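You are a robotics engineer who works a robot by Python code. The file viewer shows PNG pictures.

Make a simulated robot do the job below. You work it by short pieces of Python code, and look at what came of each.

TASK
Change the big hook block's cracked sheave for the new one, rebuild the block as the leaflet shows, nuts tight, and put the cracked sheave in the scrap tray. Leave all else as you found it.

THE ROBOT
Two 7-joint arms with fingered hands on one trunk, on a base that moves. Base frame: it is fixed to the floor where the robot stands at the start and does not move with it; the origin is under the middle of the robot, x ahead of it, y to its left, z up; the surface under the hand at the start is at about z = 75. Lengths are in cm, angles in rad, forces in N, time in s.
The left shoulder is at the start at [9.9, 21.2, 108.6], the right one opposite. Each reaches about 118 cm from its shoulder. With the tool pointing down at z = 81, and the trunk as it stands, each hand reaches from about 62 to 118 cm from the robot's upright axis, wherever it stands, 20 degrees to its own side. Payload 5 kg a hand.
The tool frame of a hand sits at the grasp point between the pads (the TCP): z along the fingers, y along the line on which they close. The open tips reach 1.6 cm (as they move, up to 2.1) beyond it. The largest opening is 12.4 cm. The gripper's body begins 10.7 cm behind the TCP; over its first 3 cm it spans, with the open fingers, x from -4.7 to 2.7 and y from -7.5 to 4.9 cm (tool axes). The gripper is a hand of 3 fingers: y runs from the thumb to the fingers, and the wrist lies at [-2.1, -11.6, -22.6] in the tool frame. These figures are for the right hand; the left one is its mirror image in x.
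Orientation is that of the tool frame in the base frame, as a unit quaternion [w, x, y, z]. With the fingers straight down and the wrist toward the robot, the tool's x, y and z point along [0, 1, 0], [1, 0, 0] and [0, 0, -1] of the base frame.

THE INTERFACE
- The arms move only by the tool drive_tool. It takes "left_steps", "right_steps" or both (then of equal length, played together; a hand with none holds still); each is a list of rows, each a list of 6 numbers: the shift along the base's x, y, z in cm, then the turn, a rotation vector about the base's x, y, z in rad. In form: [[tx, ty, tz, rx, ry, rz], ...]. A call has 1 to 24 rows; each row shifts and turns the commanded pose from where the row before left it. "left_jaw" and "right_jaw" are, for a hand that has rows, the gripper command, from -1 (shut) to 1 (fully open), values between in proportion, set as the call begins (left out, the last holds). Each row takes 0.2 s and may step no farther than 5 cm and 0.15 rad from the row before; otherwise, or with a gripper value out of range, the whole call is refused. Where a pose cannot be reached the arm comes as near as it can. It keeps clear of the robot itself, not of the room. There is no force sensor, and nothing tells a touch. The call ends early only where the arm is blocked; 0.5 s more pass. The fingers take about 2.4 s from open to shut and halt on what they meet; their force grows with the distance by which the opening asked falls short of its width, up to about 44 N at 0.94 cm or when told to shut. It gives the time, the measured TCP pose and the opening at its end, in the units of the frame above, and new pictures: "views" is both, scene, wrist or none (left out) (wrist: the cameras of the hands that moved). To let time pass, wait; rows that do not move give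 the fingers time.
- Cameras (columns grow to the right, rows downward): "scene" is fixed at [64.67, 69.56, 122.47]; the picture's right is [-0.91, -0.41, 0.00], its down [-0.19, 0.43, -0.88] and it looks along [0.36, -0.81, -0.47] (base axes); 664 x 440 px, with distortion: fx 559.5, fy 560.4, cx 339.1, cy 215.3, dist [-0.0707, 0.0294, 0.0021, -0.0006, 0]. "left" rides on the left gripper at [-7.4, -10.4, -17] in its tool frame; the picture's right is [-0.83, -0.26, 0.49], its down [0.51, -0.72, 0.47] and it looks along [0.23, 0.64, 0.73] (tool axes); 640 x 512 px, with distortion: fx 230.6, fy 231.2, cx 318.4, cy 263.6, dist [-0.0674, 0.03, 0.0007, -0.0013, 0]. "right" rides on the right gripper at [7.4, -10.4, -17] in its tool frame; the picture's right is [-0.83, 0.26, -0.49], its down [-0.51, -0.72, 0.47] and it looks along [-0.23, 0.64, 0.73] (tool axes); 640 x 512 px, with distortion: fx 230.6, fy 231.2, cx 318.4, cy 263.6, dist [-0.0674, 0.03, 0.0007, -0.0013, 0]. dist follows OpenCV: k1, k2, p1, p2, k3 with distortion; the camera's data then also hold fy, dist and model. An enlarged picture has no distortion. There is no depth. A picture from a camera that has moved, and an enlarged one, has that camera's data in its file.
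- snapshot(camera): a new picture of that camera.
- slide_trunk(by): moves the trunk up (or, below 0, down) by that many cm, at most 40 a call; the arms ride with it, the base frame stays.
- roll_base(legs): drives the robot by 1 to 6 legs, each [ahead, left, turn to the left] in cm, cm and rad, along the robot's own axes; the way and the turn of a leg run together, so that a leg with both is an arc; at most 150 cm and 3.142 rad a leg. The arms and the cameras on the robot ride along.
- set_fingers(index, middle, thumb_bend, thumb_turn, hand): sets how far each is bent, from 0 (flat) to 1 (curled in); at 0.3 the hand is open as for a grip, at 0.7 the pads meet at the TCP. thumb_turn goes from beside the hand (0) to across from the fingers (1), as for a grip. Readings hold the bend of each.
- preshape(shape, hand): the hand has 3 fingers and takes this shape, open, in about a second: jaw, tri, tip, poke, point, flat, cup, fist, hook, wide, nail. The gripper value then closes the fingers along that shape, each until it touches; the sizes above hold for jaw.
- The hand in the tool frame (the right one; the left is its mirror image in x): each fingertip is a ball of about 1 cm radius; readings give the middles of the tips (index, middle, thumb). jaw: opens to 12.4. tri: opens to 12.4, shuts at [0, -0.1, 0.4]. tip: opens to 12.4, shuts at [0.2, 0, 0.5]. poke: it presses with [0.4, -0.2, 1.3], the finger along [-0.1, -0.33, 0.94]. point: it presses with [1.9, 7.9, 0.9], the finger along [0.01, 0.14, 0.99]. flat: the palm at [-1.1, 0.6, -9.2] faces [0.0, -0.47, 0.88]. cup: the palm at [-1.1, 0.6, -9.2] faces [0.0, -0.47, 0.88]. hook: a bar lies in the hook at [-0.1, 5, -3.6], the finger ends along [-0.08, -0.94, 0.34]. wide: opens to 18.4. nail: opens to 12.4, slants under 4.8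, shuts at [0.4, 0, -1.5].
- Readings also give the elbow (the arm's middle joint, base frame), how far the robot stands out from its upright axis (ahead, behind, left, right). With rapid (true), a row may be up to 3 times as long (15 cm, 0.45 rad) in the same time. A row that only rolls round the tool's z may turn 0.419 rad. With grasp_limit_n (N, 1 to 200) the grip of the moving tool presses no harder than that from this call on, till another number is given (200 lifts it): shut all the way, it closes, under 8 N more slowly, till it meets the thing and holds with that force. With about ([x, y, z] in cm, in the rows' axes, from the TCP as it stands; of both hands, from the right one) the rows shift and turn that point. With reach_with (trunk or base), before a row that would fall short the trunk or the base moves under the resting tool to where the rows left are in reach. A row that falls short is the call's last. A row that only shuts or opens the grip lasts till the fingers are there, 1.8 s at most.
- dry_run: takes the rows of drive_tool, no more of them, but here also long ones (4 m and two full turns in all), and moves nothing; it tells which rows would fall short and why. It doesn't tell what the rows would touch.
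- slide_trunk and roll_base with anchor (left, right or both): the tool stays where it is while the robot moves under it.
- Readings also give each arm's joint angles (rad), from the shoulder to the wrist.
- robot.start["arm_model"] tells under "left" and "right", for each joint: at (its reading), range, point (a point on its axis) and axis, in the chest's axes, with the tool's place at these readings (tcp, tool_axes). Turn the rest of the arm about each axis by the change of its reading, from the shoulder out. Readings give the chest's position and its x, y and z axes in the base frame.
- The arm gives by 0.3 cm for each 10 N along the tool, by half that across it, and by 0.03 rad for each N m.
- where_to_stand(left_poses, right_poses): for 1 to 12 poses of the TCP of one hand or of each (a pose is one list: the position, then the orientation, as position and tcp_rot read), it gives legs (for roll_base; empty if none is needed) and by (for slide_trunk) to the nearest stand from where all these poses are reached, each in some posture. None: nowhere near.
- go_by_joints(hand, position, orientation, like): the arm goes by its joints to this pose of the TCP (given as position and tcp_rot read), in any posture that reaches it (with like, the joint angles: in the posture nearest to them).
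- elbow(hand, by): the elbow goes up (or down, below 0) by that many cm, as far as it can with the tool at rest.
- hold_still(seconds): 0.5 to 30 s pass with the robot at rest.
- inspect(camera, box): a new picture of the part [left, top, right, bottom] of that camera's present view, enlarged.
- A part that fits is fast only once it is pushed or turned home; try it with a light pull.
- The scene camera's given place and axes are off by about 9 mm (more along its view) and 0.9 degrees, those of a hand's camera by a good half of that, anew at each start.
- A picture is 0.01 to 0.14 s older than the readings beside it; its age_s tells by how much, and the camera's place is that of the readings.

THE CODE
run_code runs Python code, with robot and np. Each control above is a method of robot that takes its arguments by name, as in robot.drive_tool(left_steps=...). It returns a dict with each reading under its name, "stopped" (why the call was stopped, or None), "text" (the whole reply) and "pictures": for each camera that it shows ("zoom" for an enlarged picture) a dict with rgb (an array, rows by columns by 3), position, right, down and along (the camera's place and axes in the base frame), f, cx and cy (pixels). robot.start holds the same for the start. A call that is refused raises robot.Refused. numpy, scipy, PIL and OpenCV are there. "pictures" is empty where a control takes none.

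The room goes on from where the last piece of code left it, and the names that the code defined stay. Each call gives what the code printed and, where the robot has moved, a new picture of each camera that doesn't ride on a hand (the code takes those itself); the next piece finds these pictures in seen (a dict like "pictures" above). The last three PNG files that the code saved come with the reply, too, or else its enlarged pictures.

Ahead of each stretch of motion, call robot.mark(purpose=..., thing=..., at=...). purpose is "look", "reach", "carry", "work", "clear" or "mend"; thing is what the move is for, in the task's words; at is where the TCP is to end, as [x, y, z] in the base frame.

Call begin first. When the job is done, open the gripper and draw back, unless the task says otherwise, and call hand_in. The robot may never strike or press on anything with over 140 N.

Request:
begin()

```text
The code runs in /workdir/runs/start0.
t: 0.0
left_position: [63.75, 25.48, 92.36]
left_tcp_rot: [0.0, 0.707, 0.707, -0.001]
left_grip_width: 12.37
left_shape: jaw
left_bend: [0.3, 0.3, 0.3, 0.97]
left_fingertips: [[-0.86, 7.11, 0.46], [1.64, 7.14, 0.53], [0.03, -7.22, 0.22]]
left_joint angles: [1.384, 0.899, -0.401, 2.325, 0.908, -1.848, 0.834]
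left_elbow: [33.41, 57.94, 88.14]
right_position: [68.08, -34.97, 88.28]
right_tcp_rot: [0.0, 0.707, 0.707, 0.0]
right_grip_width: 12.35
right_shape: jaw
right_bend: [0.3, 0.3, 0.3, 0.97]
right_fingertips: [[0.88, 7.05, 0.35], [-1.62, 7.11, 0.6], [0.04, -7.25, 0.19]]
right_joint angles: [0.122, 2.07, 0.339, 2.171, 1.183, -0.761, 1.141]
right_elbow: [24.46, -62.44, 128.1]
trunk travel left (down, up): [-27.5, 28.8]
robot x, y, heading: [0.04, -0.01, 0.004]
stands out: [77.7, 29.7, 67.2, 72.3]
chest position: [8.13, -0.07, 109.76]
chest axes: [[0.8074, 0.0, -0.59], [0.0, 1.0, 0.0], [0.59, 0.0, 0.8074]]
at 0 s; pictures: scene
```

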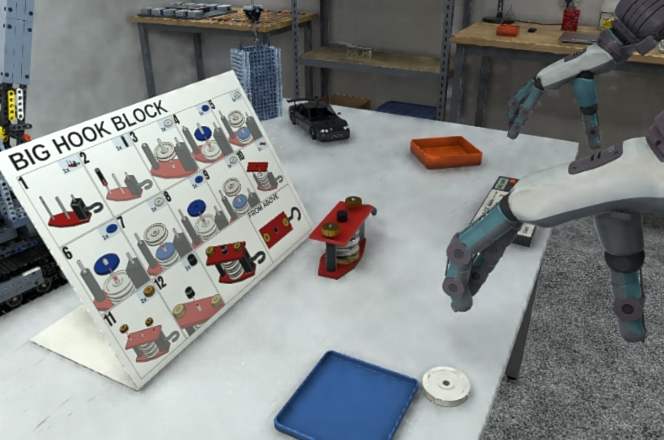

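```python
from PIL import Image
import cv2
def save(p,name):
    Image.fromarray(p['rgb']).save(name)
r=robot.inspect(camera='scene',box=[0,60,320,400]); save(r['pictures']['zoom'],'z_leaf.png')
print(r['pictures']['zoom']['rgb'].shape)
r=robot.inspect(camera='scene',box=[285,180,405,290]); save(r['pictures']['zoom'],'z_block.png')
print({k:v for k,v in r['pictures']['zoom'].items() if k!='rgb'})
print(robot.start.keys())
print(robot.start['arm_model'])
```

```text
(441, 664, 3)
{'position': array([ 64.67,  69.56, 122.47]), 'right': array([-0.9121, -0.41  ,  0.    ]), 'down': array([-0.1914,  0.4258, -0.8843]), 'along': array([ 0.3626, -0.8066, -0.4668]), 'f': 2241.4, 'cx': 308.1, 'cy': 141.3, 'age_s': 0.08}
dict_keys(['stopped', 'text', 't', 'left_position', 'left_tcp_rot', 'left_grip_width', 'left_shape', 'left_bend', 'left_fingertips', 'left_joint angles', 'left_elbow', 'right_position', 'right_tcp_rot', 'right_grip_width', 'right_shape', 'right_bend', 'right_fingertips', 'right_joint angles', 'right_elbow', 'trunk travel left (down, up)', 'robot x, y, heading', 'stands out', 'chest position', 'chest axes', 'pictures', 'arm_model'])
{'left': {'at': [1.38335, 0.8985, -0.40125, 2.32408, 0.90687, -1.84778, 0.83444], 'range': [[-1.15192, 2.96706], [-0.40143, 2.56563], [-2.56563, 2.56563], [0.03491, 2.51327], [-2.86234, 2.86234], [-2.00713, 2.00713], [-3.00197, 3.00197]], 'point': [[2.0, 12.79, 0.0], [2.0, 21.17, 0.0], [10.78, 32.4, -1.67], [32.97, 57.73, -2.51], [34.68, 49.11, 9.12], [32.44, 27.71, 30.07], [37.7, 27.71, 28.48]], 'axis': [[0.0, -1.0, 0.0], [0.1864, 0.0, 0.9825], [-0.6119, -0.7824, 0.1161], [0.6348, -0.5733, -0.518], [0.0745, 0.7126, -0.6976], [-0.2145, -0.6717, -0.7091], [-0.9571, -0.0001, 0.2896]], 'slides': [False, False, False, False, False, False, False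], 'tcp': [55.1, 25.58, 18.7], 'tool_axes': [[-0.0002, 1.0, -0.0002], [0.8073, 0.0002, 0.5901], [0.5901, -0.0001, -0.8073]]}, 'right': {'at': [0.12217, 2.07066, 0.33842, 2.17067, 1.18316, -0.76044, 1.14092], 'range': [[-1.15192, 2.96706], [-0.40143, 2.56563], [-2.56563, 2.56563], [0.03491, 2.51327], [-2.86234, 2.86234], [-2.00713, 2.00713], [-3.00197, 3.00197]], 'point': [[2.0, -12.8, 0.0], [2.0, -21.17, 0.0], [1.16, -33.77, 6.83], [2.44, -62.59, 24.21], [15.06, -56.01, 27.36], [38.38, -37.19, 29.31], [43.65, -37.19, 27.72]], 'axis': [[0.0, -1.0, 0.0], [-0.9925, 0.0, -0.1219], [-0.0584, -0.8776, 0.4758], [-0.4304, 0.4522, 0.7812], [0.7765, 0.6268, 0.065], [0.2634, -0.4165, 0.8701], [0.9571, 0.0002, -0.2896]], 'slides': [False, False, False, False, False, False, False], 'tcp': [61.04, -35.05, 17.94], 'tool_axes': [[-0.0003, 1.0, -0.0001], [0.8073, 0.0003, 0.5901], [0.5901, 0.0, -0.8073]]}}
at 0 s; pictures: z_leaf.png, z_block.png
```

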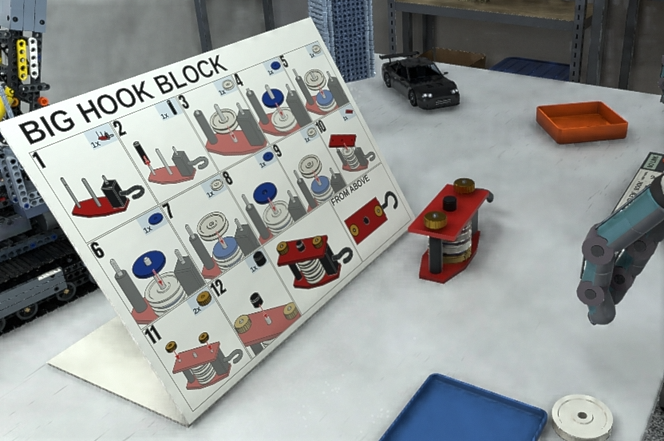

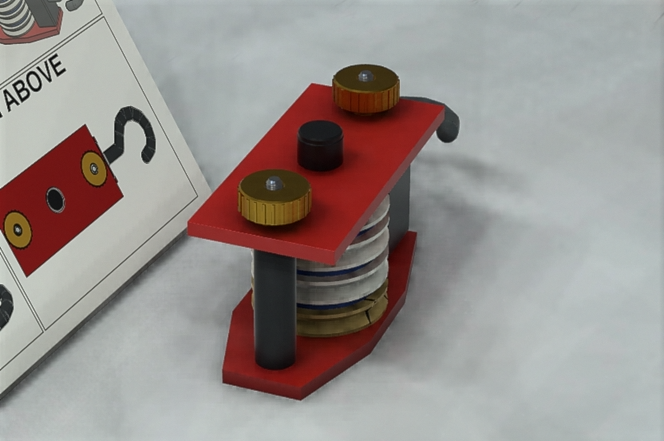

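```python
r=robot.snapshot(camera='left'); PL0=r['pictures']['left']; save(PL0,'l0.png')
r=robot.snapshot(camera='right'); PR0=r['pictures']['right']; save(PR0,'r0.png')
print({k:v for k,v in PL0.items() if k!='rgb'})
print({k:v for k,v in PR0.items() if k!='rgb'})
r=robot.snapshot(camera='scene'); PS0=r['pictures']['scene']
print({k:v for k,v in PS0.items() if k!='rgb'})
```

```text
{'position': array([ 53.4 ,  18.22, 109.5 ]), 'right': array([-0.2622, -0.8299, -0.4925]), 'down': array([-0.7219,  0.5073, -0.4706]), 'along': array([ 0.6404,  0.2321, -0.7322]), 'f': 230.6, 'cx': 318.4, 'cy': 263.6, 'fy': 231.2, 'dist': array([-0.0674,  0.03  ,  0.0007, -0.0013,  0.    ]), 'model': 'radial', 'age_s': 0.082}
{'position': array([ 57.79, -27.75, 105.28]), 'right': array([ 0.2628, -0.8296,  0.4928]), 'down': array([-0.7217, -0.508 , -0.4703]), 'along': array([ 0.6405, -0.2321, -0.7321]), 'f': 230.6, 'cx': 318.4, 'cy': 263.6, 'fy': 231.2, 'dist': array([-0.0674,  0.03  ,  0.0007, -0.0013,  0.    ]), 'model': 'radial', 'age_s': 0.063}
{'position': array([ 64.67,  69.56, 122.47]), 'right': array([-0.9121, -0.41  ,  0.    ]), 'down': array([-0.1914,  0.4258, -0.8843]), 'along': array([ 0.3626, -0.8066, -0.4668]), 'f': 559.5, 'cx': 339.1, 'cy': 215.3, 'fy': 560.4, 'dist': array([-0.0707,  0.0294,  0.0021, -0.0006,  0.    ]), 'model': 'radial', 'age_s': 0.08}
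at 0 s; pictures: l0.png, r0.png
```

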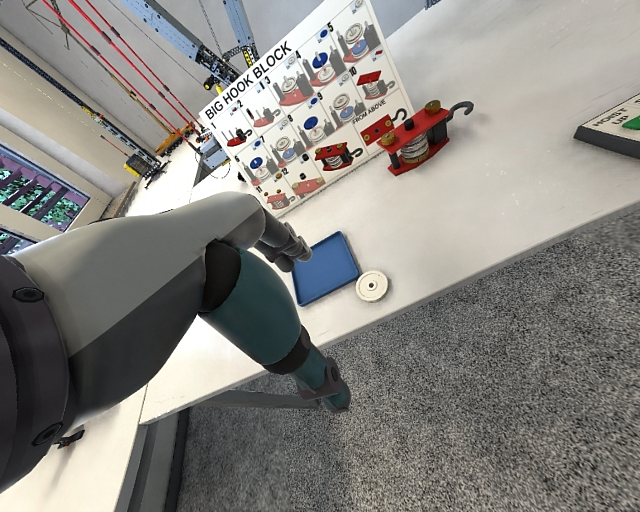

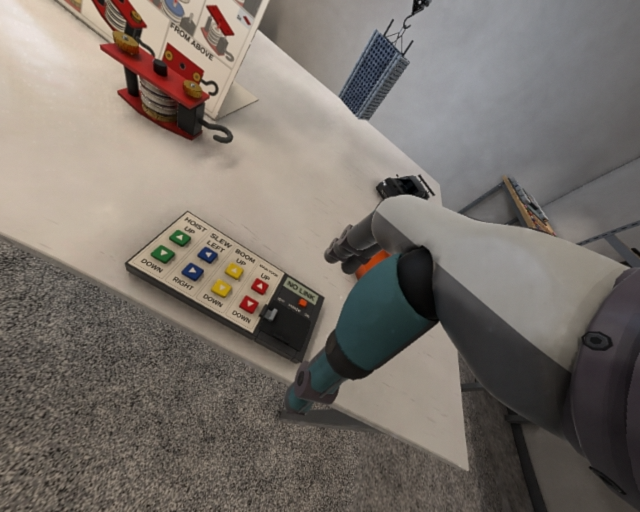

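```python
Z={}
def zoom(cam,box,name,up=1.5):
    r=robot.inspect(camera=cam,box=box); p=r['pictures']['zoom']; Z[name]=p
    im=Image.fromarray(p['rgb']); 
    if up!=1: im=im.resize((int(im.width*up),int(im.height*up)),Image.LANCZOS)
    im.save(name+'.png'); return p
zoom('scene',[10,130,170,240],'a1');zoom('scene',[120,85,280,195],'a2');zoom('scene',[50,200,210,310],'a3')
```

```text
at 0 s; pictures: a1.png, a2.png, a3.png
```

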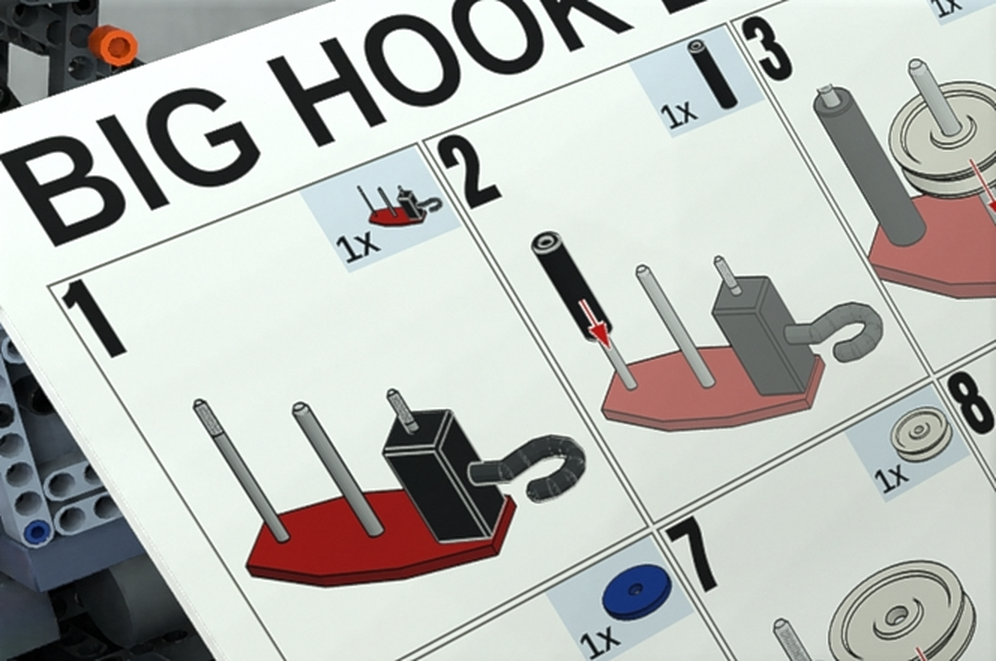

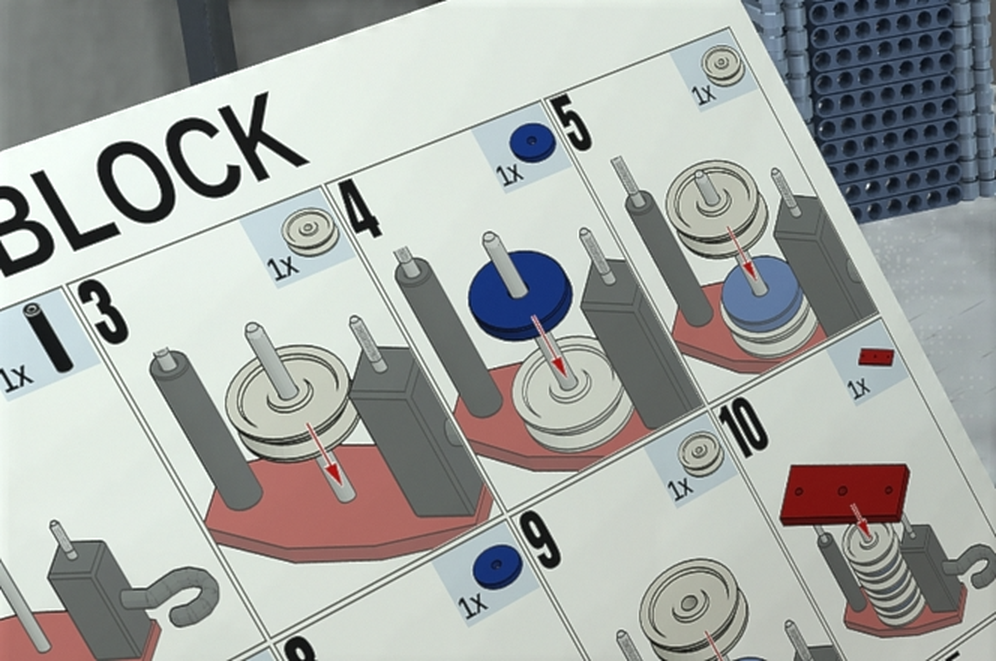

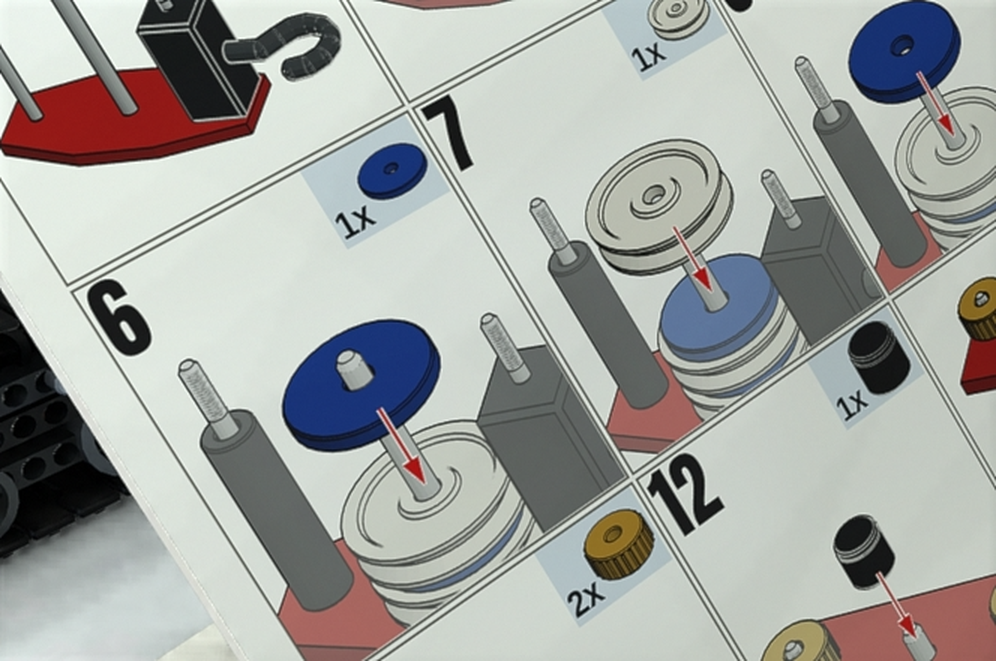

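```python
zoom('scene',[160,150,320,260],'a4');zoom('scene',[90,270,250,380],'a5');zoom('scene',[190,190,320,300],'a6')
```

```text
at 0 s; pictures: a4.png, a5.png, a6.png
```

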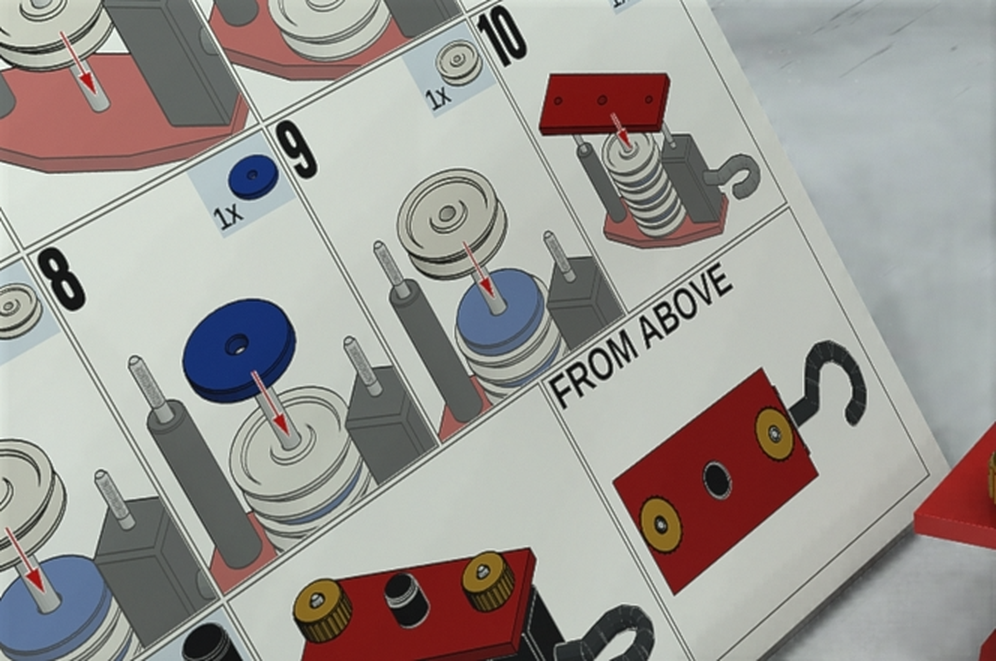

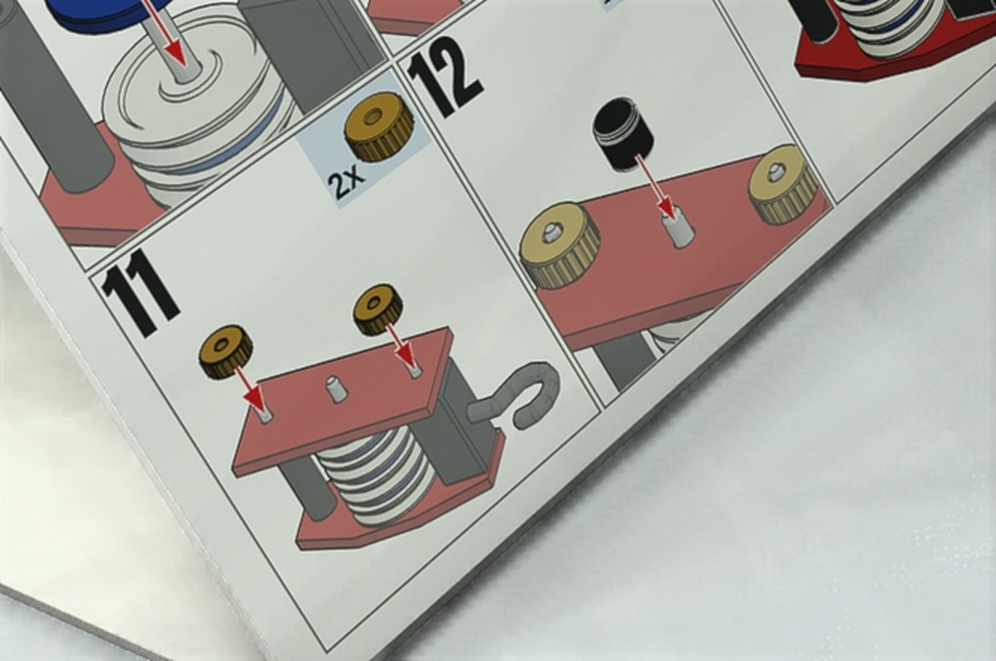

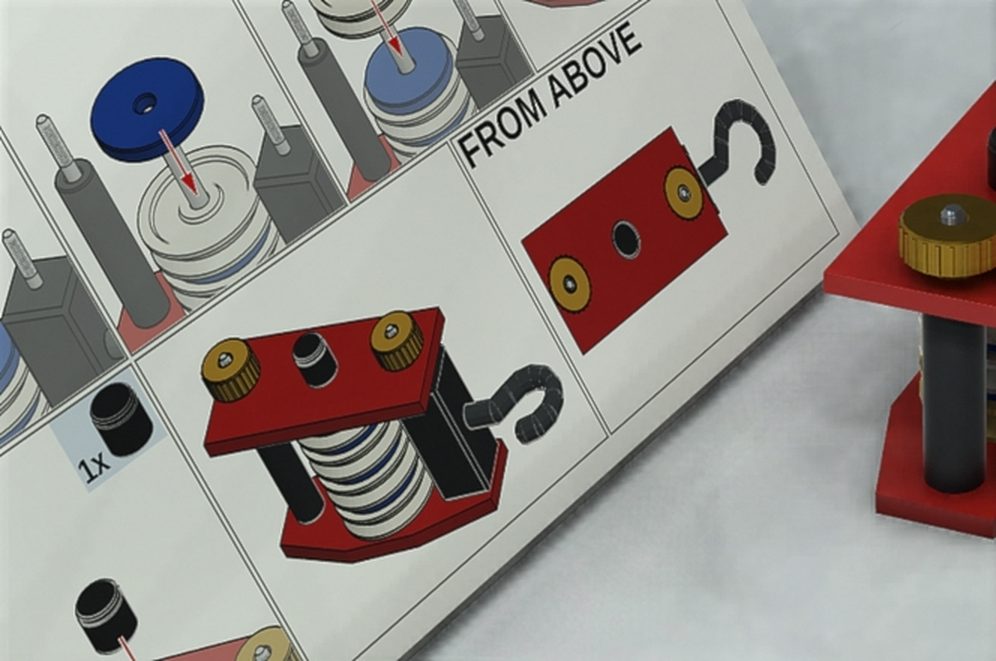

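```python
zoom('scene',[265,335,485,440],'b1');zoom('scene',[395,115,505,188],'b2');zoom('scene',[295,205,385,290],'b3')
```

```text
at 0 s; pictures: b1.png, b2.png, b3.png
```

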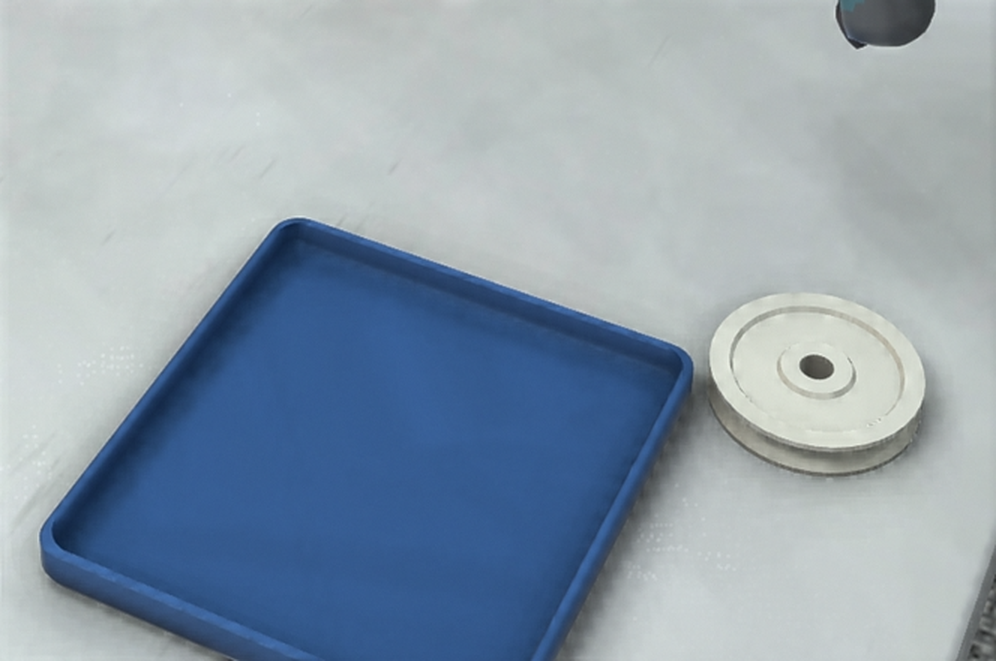

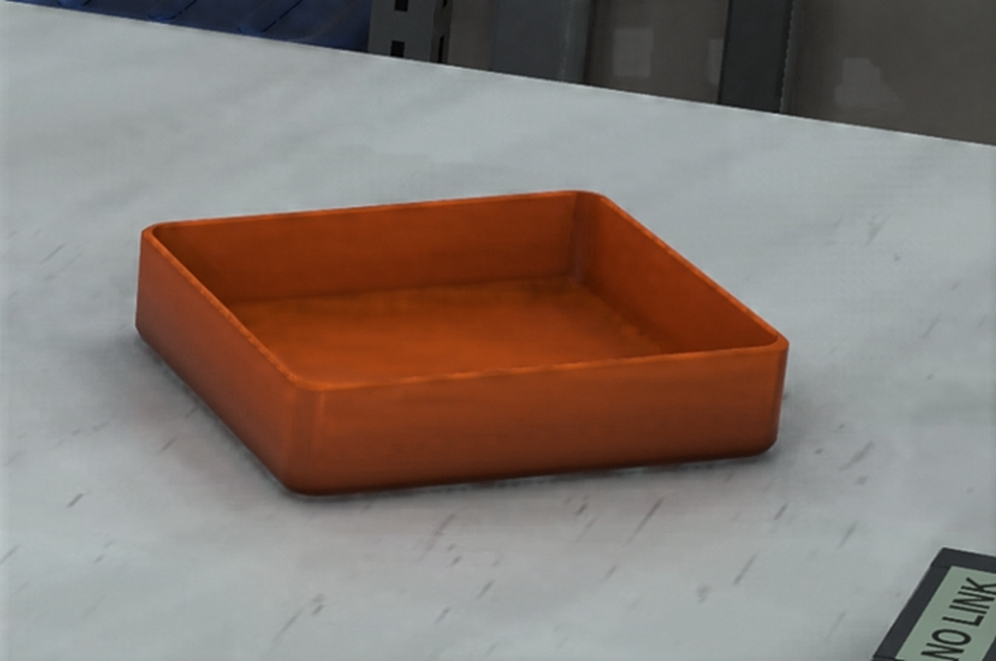

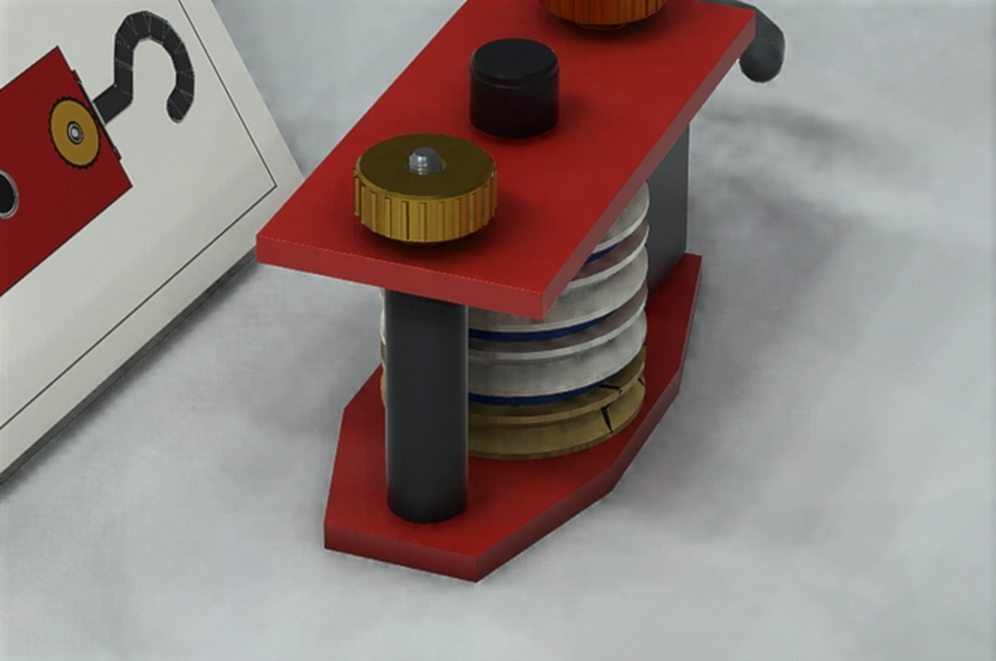

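```python
zoom('left',[375,85,485,185],'c1');zoom('right',[90,20,240,150],'c2');zoom('left',[280,220,400,320],'c3')
```

```text
at 0 s; pictures: c1.png, c2.png, c3.png
```

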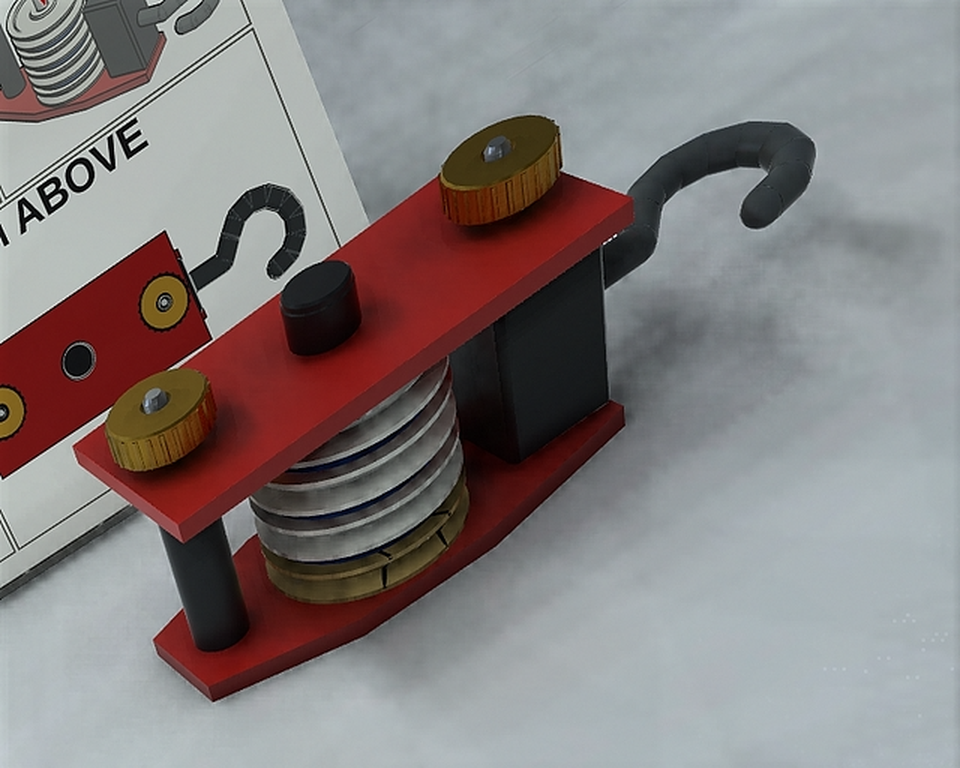

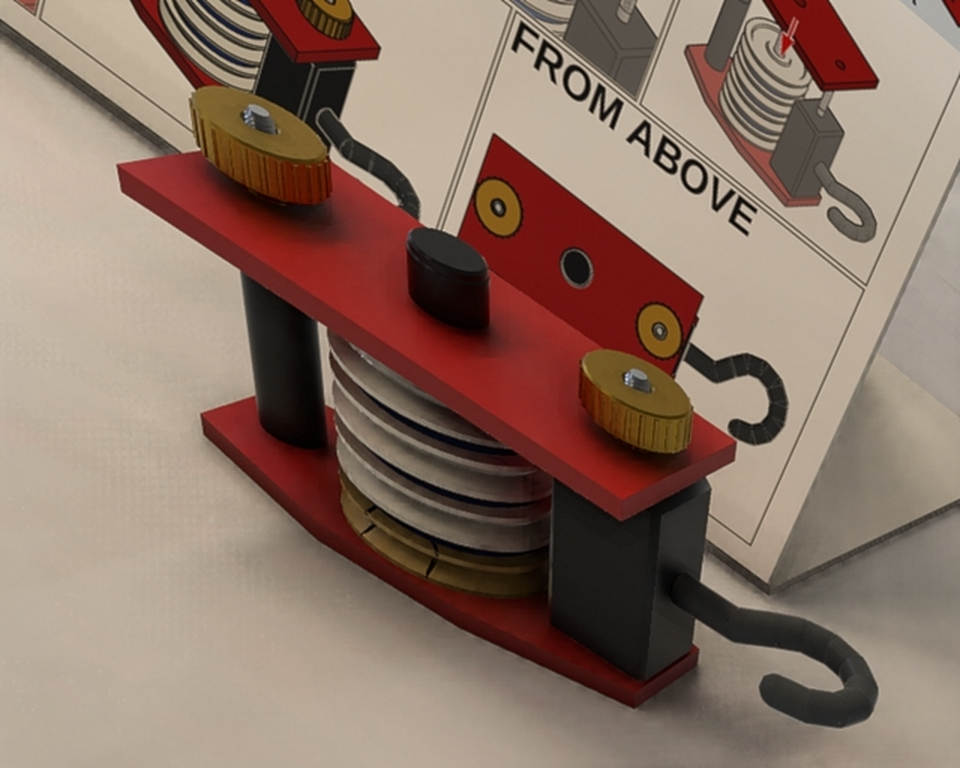

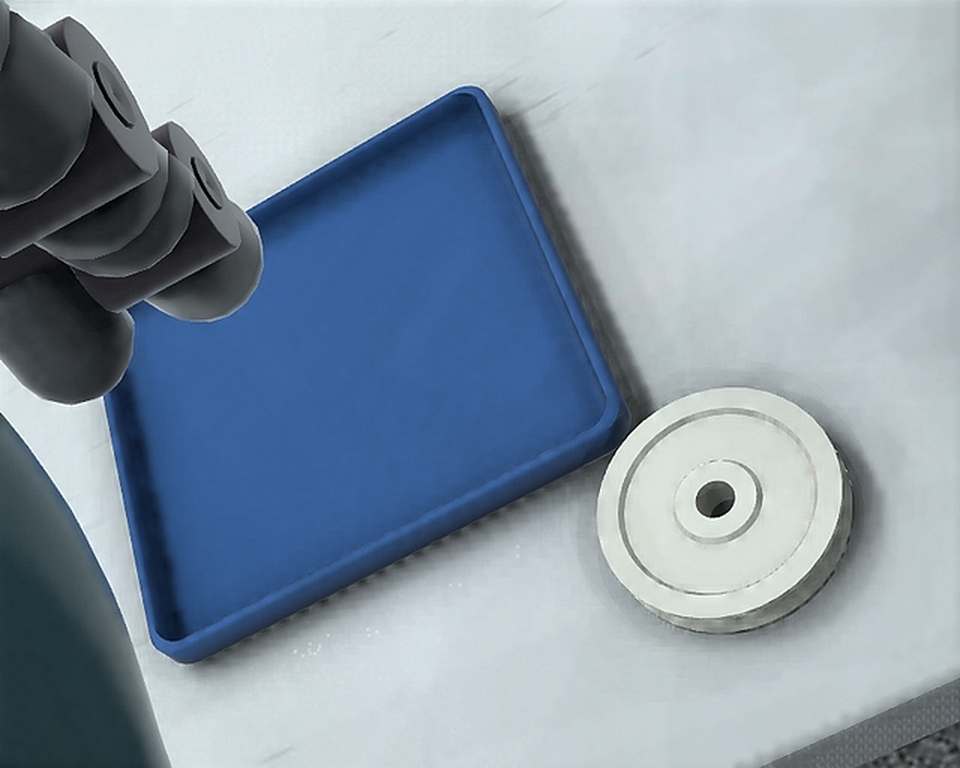

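```python
from scipy.spatial.transform import Rotation as Rot
from scipy.optimize import least_squares
np.set_printoptions(precision=2,suppress=True,linewidth=160)
zoom('scene',[285,180,405,290],'s1')
def ray(p,u,v,up=1.0):
    if up!=1: u=(u+0.5)/up-0.5; v=(v+0.5)/up-0.5
    if 'dist' in p and p['dist'] is not None:
        K=np.array([[p['f'],0,p['cx']],[0,p.get('fy',p['f']),p['cy']],[0,0,1]])
        x,y=cv2.undistortPoints(np.array([[[u,v]]],float),K,np.array(p['dist'],float))[0,0]
    else:
        x=(u-p['cx'])/p['f']; y=(v-p['cy'])/p['f']
    d=np.array(p['along'])+x*np.array(p['right'])+y*np.array(p['down'])
    return np.array(p['position'],float),d/np.linalg.norm(d)
def proj(p,X,up=1.0):
    X=np.atleast_2d(np.array(X,float))-p['position']
    c=np.stack([X@p['right'],X@p['down'],X@p['along']],1)
    x=c[:,0]/c[:,2];y=c[:,1]/c[:,2]
    if 'dist' in p and p['dist'] is not None:
        k1,k2,p1,p2,k3=p['dist'];r2=x*x+y*y;g=1+k1*r2+k2*r2*r2
        x,y=x*g+2*p1*x*y+p2*(r2+2*x*x),y*g+p1*(r2+2*y*y)+2*p2*x*y
    uv=np.stack([p['f']*x+p['cx'],p.get('fy',p['f'])*y+p['cy']],1)
    return (uv+0.5)*up-0.5
def tri(rays):
    A=np.zeros((3,3));b=np.zeros(3)
    for o,d in rays:
        M=np.eye(3)-np.outer(d,d);A+=M;b+=M@o
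    X=np.linalg.solve(A,b)
    return X,[float(np.linalg.norm(np.cross(X-o,d))) for o,d in rays]
def onz(r,z):
    o,d=r; return o+d*(z-o[2])/d[2]
obs={'studA':{'c1':(155,396),'c2':(260,112),'s1':(411,270)},
'studB':{'c1':(497,143),'c2':(637,375),'s1':(548,111)},
'cap':{'c1':(317,286),'c2':(447,250),'s1':(480,195)},
'tAn':{'c1':(180,524),'c2':(118,164),'s1':(503,377)},
'tAf':{'c1':(74,446),'s1':(282,333)},
'tBn':{'c1':(634,198),'c2':(622,499),'s1':(666,155)},
'tBf':{'c2':(735,444),'s1':(467,125)},
'bAn_t':{'c1':(212,684),'c2':(201,413),'s1':(452,578)},
'bAn_b':{'c1':(212,700),'c2':(203,435),'s1':(452,600)},
'bAf_t':{'c1':(153,638),'s1':(333,554)},
'bBn_t':{'c1':(624,404),'c2':(637,686),'s1':(626,350)},
'bBn_b':{'c1':(624,426),'c2':(636,707)},
'newsh':{'c3':(715,498),'b1':(815,367)},
}
for k,v in obs.items():
    X,e=tri([ray(Z[n],*uv,1.5) for n,uv in v.items()]); print(k,X,np.round(e,2))
for n,pts in [('b1',[(290,217),(695,358),(38,535)]),('c3',[(478,85),(622,420),(160,655)])]:
    print([onz(ray(Z[n],*q,1.5),76) for q in pts])
print([onz(ray(Z['b2'],*q,1.5),75) for q in [(136,335),(300,497),(780,452)]])
```

```text
studA [95.23  4.75 83.01] [0.1  0.06 0.07]
studB [95.7  -4.88 82.94] [0.1  0.07 0.07]
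cap [95.43  0.15 82.81] [0.13 0.07 0.09]
tAn [92.25  6.01 81.4 ] [0.1  0.07 0.08]
tAf [97.87  6.43 81.52] [0.04 0.04]
tBn [92.87 -6.44 81.38] [0.17 0.06 0.14]
tBf [98.61 -6.25 81.34] [0. 0.]
bAn_t [93.54  6.06 75.24] [0.11 0.07 0.1 ]
bAn_b [93.56  6.14 74.64] [0.16 0.12 0.12]
bAf_t [96.58  6.46 75.44] [0.04 0.04]
bBn_t [94.01 -6.54 75.15] [0.14 0.17 0.14]
bBn_b [94.29 -6.52 74.28] [0.07 0.07]
newsh [72.84 21.55 75.94] [0.07 0.07]
[array([87.4 , 21.95, 76.  ]), array([75.76, 22.51, 76.  ]), array([88.14, 34.3 , 76.  ])]
[array([87.23, 22.04, 76.  ]), array([75.65, 22.6 , 76.  ]), array([76.37, 35.36, 76.  ])]
[array([ 99.47, -48.11,  75.  ]), array([ 92.6 , -39.52,  75.  ]), array([ 82.63, -47.07,  75.  ])]
at 0 s; pictures: s1.png
```

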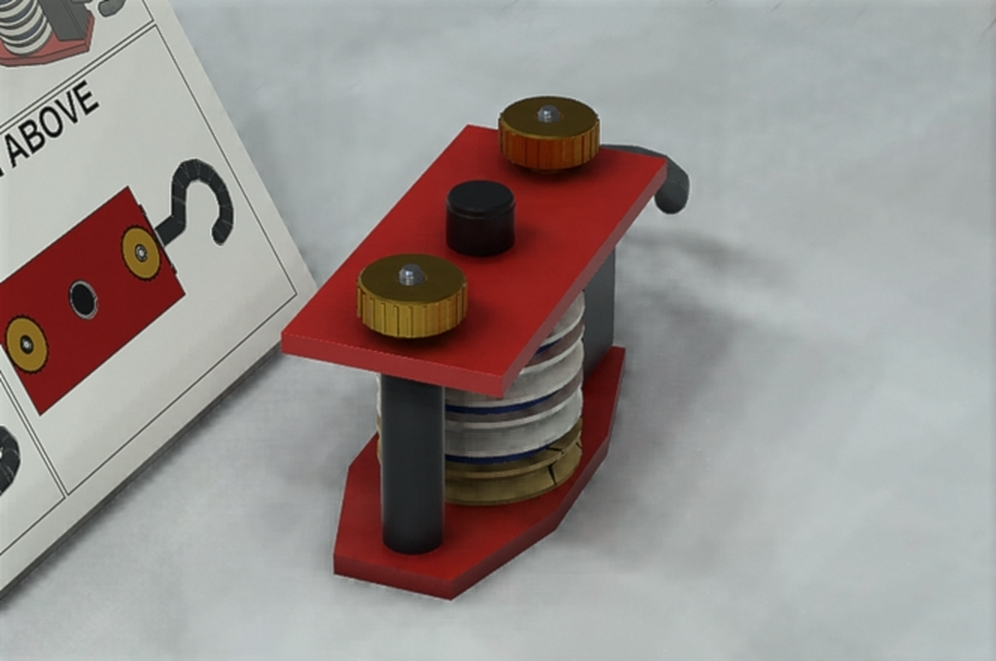

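```python
print('leaflet bottom',[onz(ray(PS0,*q),74.8) for q in [(137,390),(316,226)]])
print('leaflet L',[onz(ray(PL0,*q),74.8) for q in [(277,219),(419,125)]])
print('leaflet top', tri([ray(PS0,232,70),ray(PL0,365,-8)]), tri([ray(PS0,-1,152),ray(PL0,197,116)]))
print('remote',[onz(ray(PR0,*q),76.5) for q in [(126,264),(188,210),(325,296),(297,360)]])
print('table edge',[onz(ray(PR0,*q),74.8) for q in [(0,235),(285,380),(468,470)]],[onz(ray(PL0,*q),74.8) for q in [(140,424),(640,200)]])
print('hook',tri([ray(Z['c1'],760,213,1.5),ray(Z['c2'],774,688,1.5)]),tri([ray(Z['c1'],800,150,1.5),ray(Z['c2'],860,705,1.5)]))
zoom('scene',[310,215,376,259],'d1');zoom('scene',[310,240,376,284],'d2');zoom('right',[130,70,205,130],'d3')
```

```text
leaflet bottom [array([105.32,  36.17,  74.8 ]), array([103.76,  -7.47,  74.8 ])]
leaflet L [array([105.4 ,  36.02,  74.8 ]), array([104.13,  -5.67,  74.8 ])]
leaflet top (array([118.46,  -6.99,  99.37]), [1.5616430091536424, 1.5616430091536246]) (array([117.95,  35.97, 101.86]), [0.2509156156514214, 0.25091561565140175])
remote [array([ 68.08, -15.78,  76.5 ]), array([ 78.78, -16.08,  76.5 ]), array([ 77.86, -39.76,  76.5 ]), array([ 66.98, -38.61,  76.5 ])]
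table edge [array([65.97, -5.56, 74.8 ]), array([ 64.59, -38.55,  74.8 ]), array([ 63.25, -73.87,  74.8 ])] [array([70.43, 82.9 , 74.8 ]), array([ 66.  , -10.82,  74.8 ])]
hook (array([ 94.49, -10.49,  77.68]), [0.1376258347666103, 0.13762583476661608]) (array([ 95.89, -12.46,  77.76]), [0.2991109741164462, 0.2991109741164184])
at 0 s; pictures: d1.png, d2.png, d3.png
```

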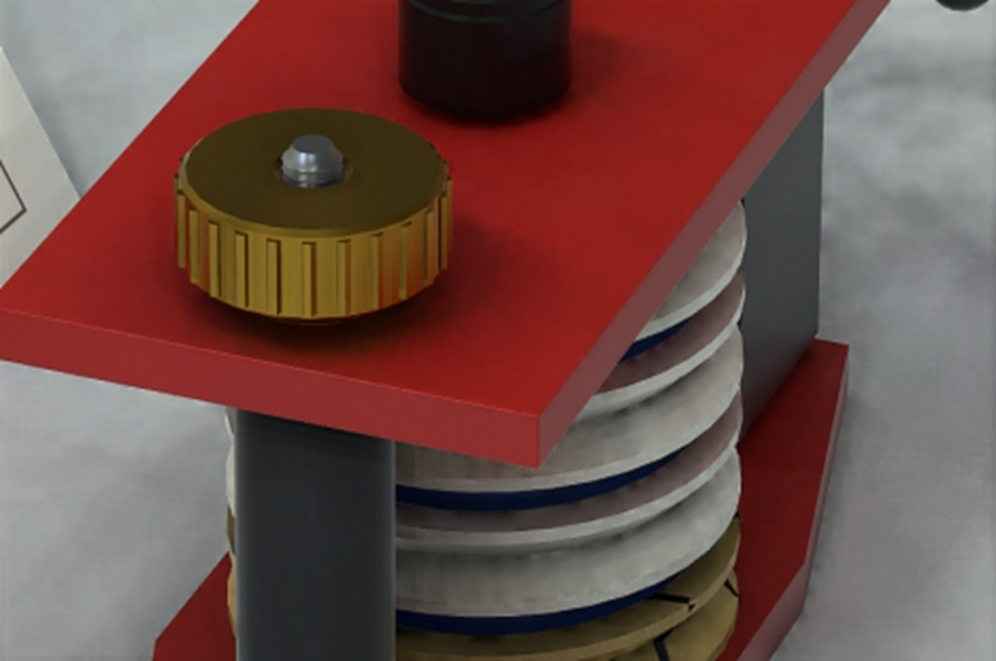

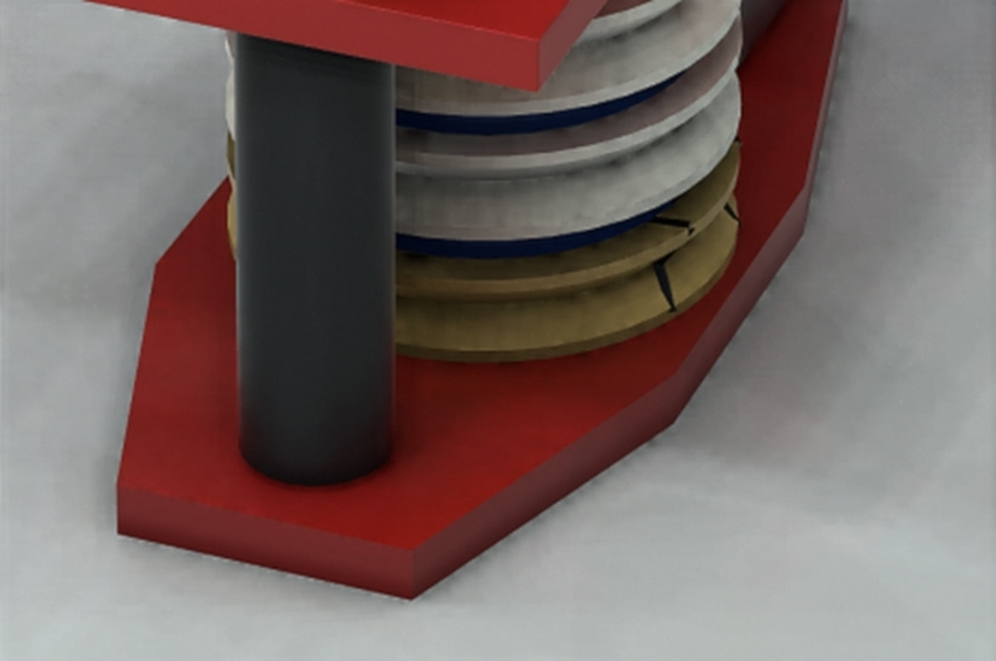

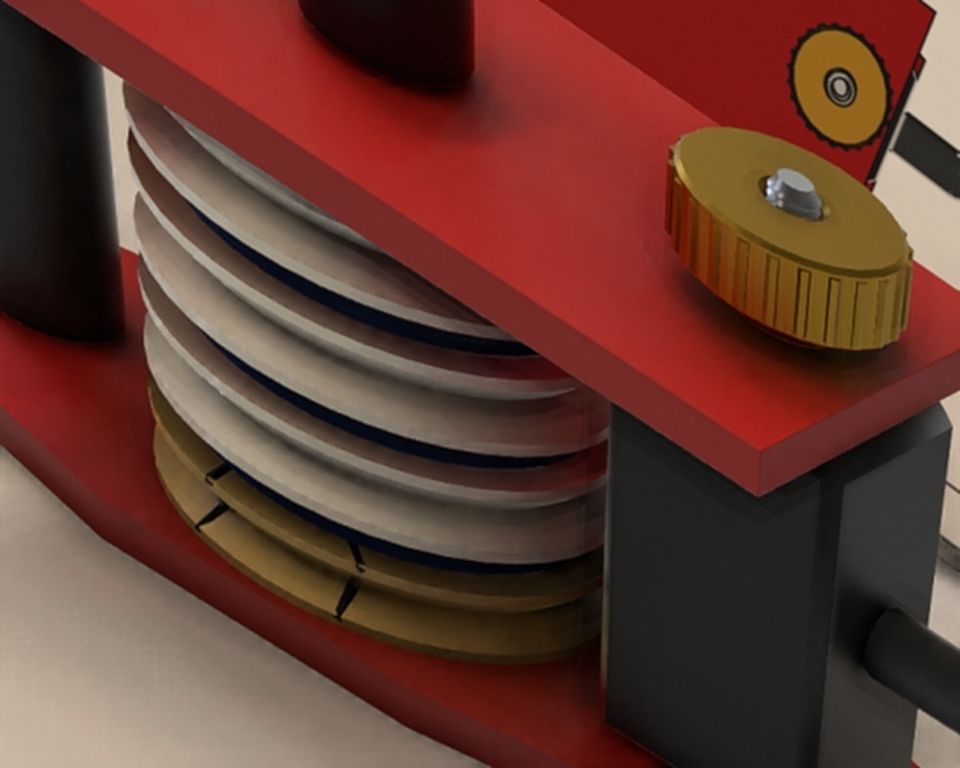

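```python
def circ(c,r,n=90,R=None):
    a=np.linspace(0,2*np.pi,n+1); P=np.stack([r*np.cos(a),r*np.sin(a),0*a],1)
    if R is not None: P=P@R.T
    return P+np.array(c,float)
def overlay(name,curves,out,up=1.5,p=None):
    p=p or Z[name]
    im=cv2.resize(p['rgb'],None,fx=up,fy=up,interpolation=cv2.INTER_CUBIC).copy()
    cols=[(0,255,0),(255,0,255),(0,255,255),(255,255,0)]
    for i,c in enumerate(curves):
        uv=proj(p,c,up)
        cv2.polylines(im,[np.round(uv*16).astype(np.int32)],False,cols[i%4],1,cv2.LINE_AA,4)
    Image.fromarray(im).save(out)
def zat(p,u,v,c,r,up=1.5):
    # height at which the pixel ray meets a vertical cylinder (near side)
    o,d=ray(p,u,v,up); q=o[:2]-np.array(c[:2]); a=d[:2]@d[:2]; b=2*q@d[:2]; cc=q@q-r*r
    t=(-b-np.sqrt(b*b-4*a*cc))/(2*a); return (o+t*d)
c0=onz(ray(Z['s1'],480,195,1.5),82.8); print(c0)
for n,u,v in [('d2',485,360),('d2',485,349),('d2',485,301),('d2',485,291),('d2',485,240),('d2',485,175),('d2',485,165),('d2',485,116),('d1',485,424)]:
    print(n,v,zat(Z[n],u,v,c0,2.7))
cA=onz(ray(Z['d1'],312,143,1.5),83.0);print(cA)
for v in (228,240,317,325): print(v,zat(Z['d1'],314,v,cA,1.32))
print('spacer', [ (r,zat(Z['d2'],485,258,c0,r)[2]) for r in (2.2,2.3,2.4,2.5)])
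cs=onz(ray(Z['b1'],815,367,1.5),75.9)
overlay('b1',[circ(cs,2.7),circ(cs,.45),circ(cs-[0,0,1.1],2.7),circ(cs,1.0),circ(cs,2.15)],'o1.png')
overlay('d1',[circ([cA[0],cA[1],z],1.32) for z in (82.7,81.75)]+[circ([cA[0],cA[1],81.4],.3),circ([c0[0],c0[1],81.4],.88)],'o2.png')
```

```text
[95.46 -0.03 82.8 ]
d2 360 [94.33  2.42 75.18]
d2 349 [94.33  2.42 75.31]
d2 301 [94.34  2.43 75.9 ]
d2 291 [94.34  2.43 76.02]
d2 240 [94.34  2.43 76.64]
d2 175 [94.34  2.43 77.42]
d2 165 [94.34  2.43 77.54]
d2 116 [94.34  2.43 78.12]
d1 424 [94.34  2.43 78.93]
[95.28  4.49 83.  ]
228 [94.71  5.68 82.79]
240 [94.71  5.68 82.66]
317 [94.72  5.68 81.8 ]
325 [94.72  5.68 81.71]
spacer [(2.2, np.float64(76.10774986720828)), (2.3, np.float64(76.17049683301309)), (2.4, np.float64(76.23324313749342)), (2.5, np.float64(76.29598886002503))]
at 0 s; pictures: o1.png, o2.png
```

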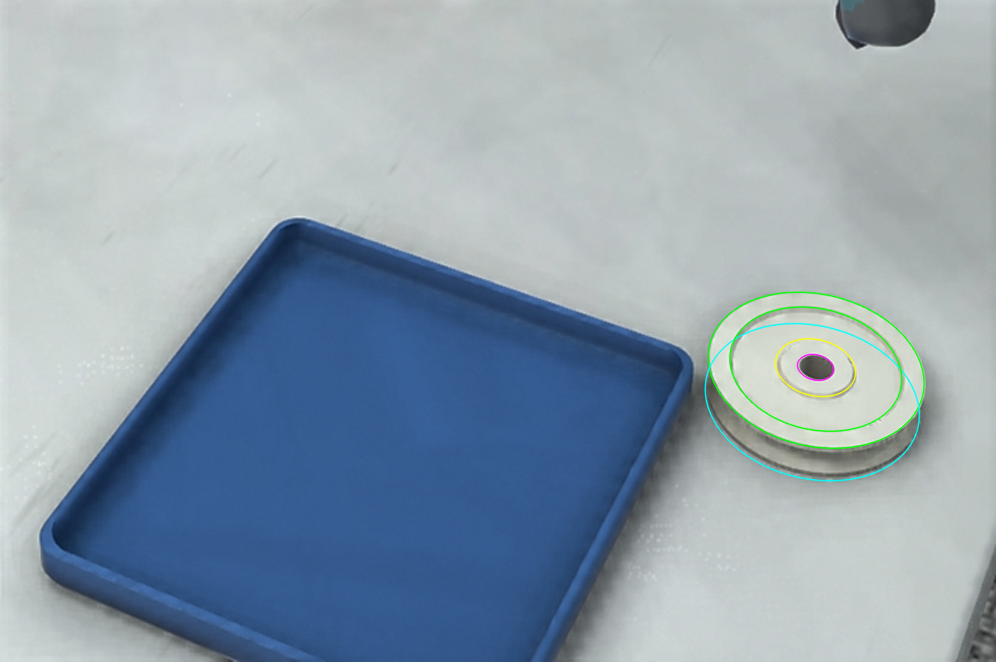

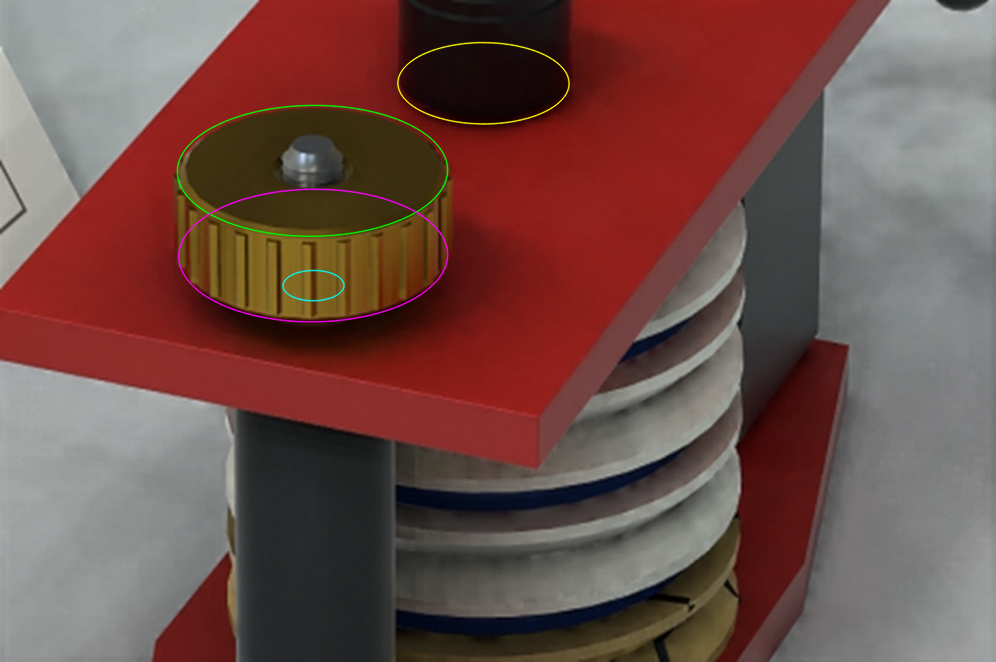

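```python
AM=robot.start['arm_model']
def q2R(q): return Rot.from_quat([q[1],q[2],q[3],q[0]]).as_matrix()
def R2q(R):
    x,y,z,w=Rot.from_matrix(R).as_quat(); return [float(w),float(x),float(y),float(z)]
def rv(v): return Rot.from_rotvec(np.array(v,float)).as_matrix()
R0=np.array([[0,1,0],[1,0,0],[0,0,-1.]])
def Rz(a): return rv([0,0,a])
CH_p=np.array(robot.start['chest position']); CH_R=np.array(robot.start['chest axes']).T
def fk(h,q,cp=CH_p,cR=CH_R,full=False):
    m=AM[h]; R=np.eye(3); t=np.zeros(3); pts=[];ax=[]
    for i in range(7):
        p=np.array(m['point'][i]); a=np.array(m['axis'][i]); a=a/np.linalg.norm(a)
        pts.append(cp+cR@(R@p+t)); ax.append(cR@R@a)
        Ri=rv(a*(q[i]-m['at'][i])); t=t+R@(p-Ri@p); R=R@Ri
    P=cp+cR@(R@np.array(m['tcp'])+t); RR=cR@R@np.array(m['tool_axes']).T
    return (P,RR,np.array(pts),np.array(ax)) if full else (P,RR)
print(fk('left',AM['left']['at']),fk('right',AM['right']['at']))
s=robot.start
for dx in (0,10,18,25):
  for sgn in (1,-1):
    tgt=np.array([95.3-dx,4.7,84]); d=tgt-np.array(s['left_position'])
    rows=[[*d,0,0,0]]+[[0,0,0,0,0,sgn*0.2]]*20
    r=robot.dry_run(left_steps=rows); print(dx,sgn,r['text'][:600].replace('\n',' | '))
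```

```text
(array([63.65, 25.51, 92.35]), array([[-0.,  1.,  0.],
       [ 1.,  0., -0.],
       [-0.,  0., -1.]])) (array([ 68.  , -35.12,  88.23]), array([[-0.,  1.,  0.],
       [ 1.,  0.,  0.],
       [ 0.,  0., -1.]]))
0 1 left hand would fall short: row 12, 13, 14, 15, 16, 17, 18, 19, 20, 21 (row 12: joint 6 at its end (1 is at the shoulder); short by 0.2 cm and 0.209 rad; the last pose is in reach with the trunk moved by -15.0 cm; with reach_with the robot looks for a place from which the rows are in reach) | left fingertips at the last pose, as now bent (base frame): [[90.0, 0.0, 83.6], [91.9, -1.6, 83.5], [100.1, 10.2, 83.8]]
0 -1 left hand would fall short: row 12, 13, 14, 15, 16, 17, 18, 19, 20, 21 (row 12: the arm is stretched; short by 0.2 cm and 0.209 rad; no clear posture reaches the last pose from here; it does with the base 10.0 cm ahead and 0.0 to the left; it does with the tool turned by [-0.401, -0.349, 0.0] rad about the base axes; with reach_with the robot looks for a place from which the rows are in reach) | left fingertips at the last pose, as now bent (base frame): [[91.4, 10.8, 83.6], [89.5, 9.1, 83.5], [100.1, -0.7, 83.8]]
10 1 left hand would fall short: row 14, 15, 16, 17, 18, 19, 20, 21 (row 14: joint 3, 7 at its end (1 is at the shoulder); short by 0.2 cm and 0.105 rad; another posture of the arm reaches the last pose; with reach_with the robot looks for a place from which the rows are in reach) | left fingertips at the last pose, as now bent (base frame): [[80.0, 0.0, 83.6], [81.9, -1.6, 83.5], [90.1, 10.2, 83.8]]
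10 -1 left hand would fall short: row 20, 21 (row 20: joint 6, 7 at its end (1 is at the shoulder); short by 0.2 cm and 0.105 rad; another posture of the arm reaches the last pose; with reach_with the robot looks for a place from which the rows are in reach) | left fingertips at the last pose, as now bent (base frame): [[81.4, 10.8, 83.6], [79.5, 9.1, 83.5], [90.1, -0.7, 83.8]]
18 1 left hand would fall short: row 13, 14, 15, 16, 17, 18, 19, 20, 21 (row 13: joint 3, 7 at its end (1 is at the shoulder); short by 0.2 cm and 0.105 rad; another posture of the arm reaches the last pose; with reach_with the robot looks for a place from which the rows are in reach) | left fingertips at the last pose, as now bent (base frame): [[72.0, 0.0, 83.6], [73.9, -1.6, 83.5], [82.1, 10.2, 83.8]]
18 -1 every row is in reach | left fingertips at the last pose, as now bent (base frame): [[73.4, 10.8, 83.6], [71.5, 9.1, 83.5], [82.1, -0.7, 83.8]]
25 1 left hand would fall short: row 12, 13, 14, 15, 16, 17, 18, 19, 20, 21 (row 12: joint 3, 7 at its end (1 is at the shoulder); short by 0.2 cm and 0.052 rad; another posture of the arm reaches the last pose; with reach_with the robot looks for a place from which the rows are in reach) | left fingertips at the last pose, as now bent (base frame): [[65.0, 0.0, 83.6], [66.9, -1.6, 83.5], [75.1, 10.2, 83.8]]
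25 -1 every row is in reach | left fingertips at the last pose, as now bent (base frame): [[66.4, 10.8, 83.6], [64.5, 9.1, 83.5], [75.1, -0.7, 83.8]]
at 0 s; pictures: scene
```

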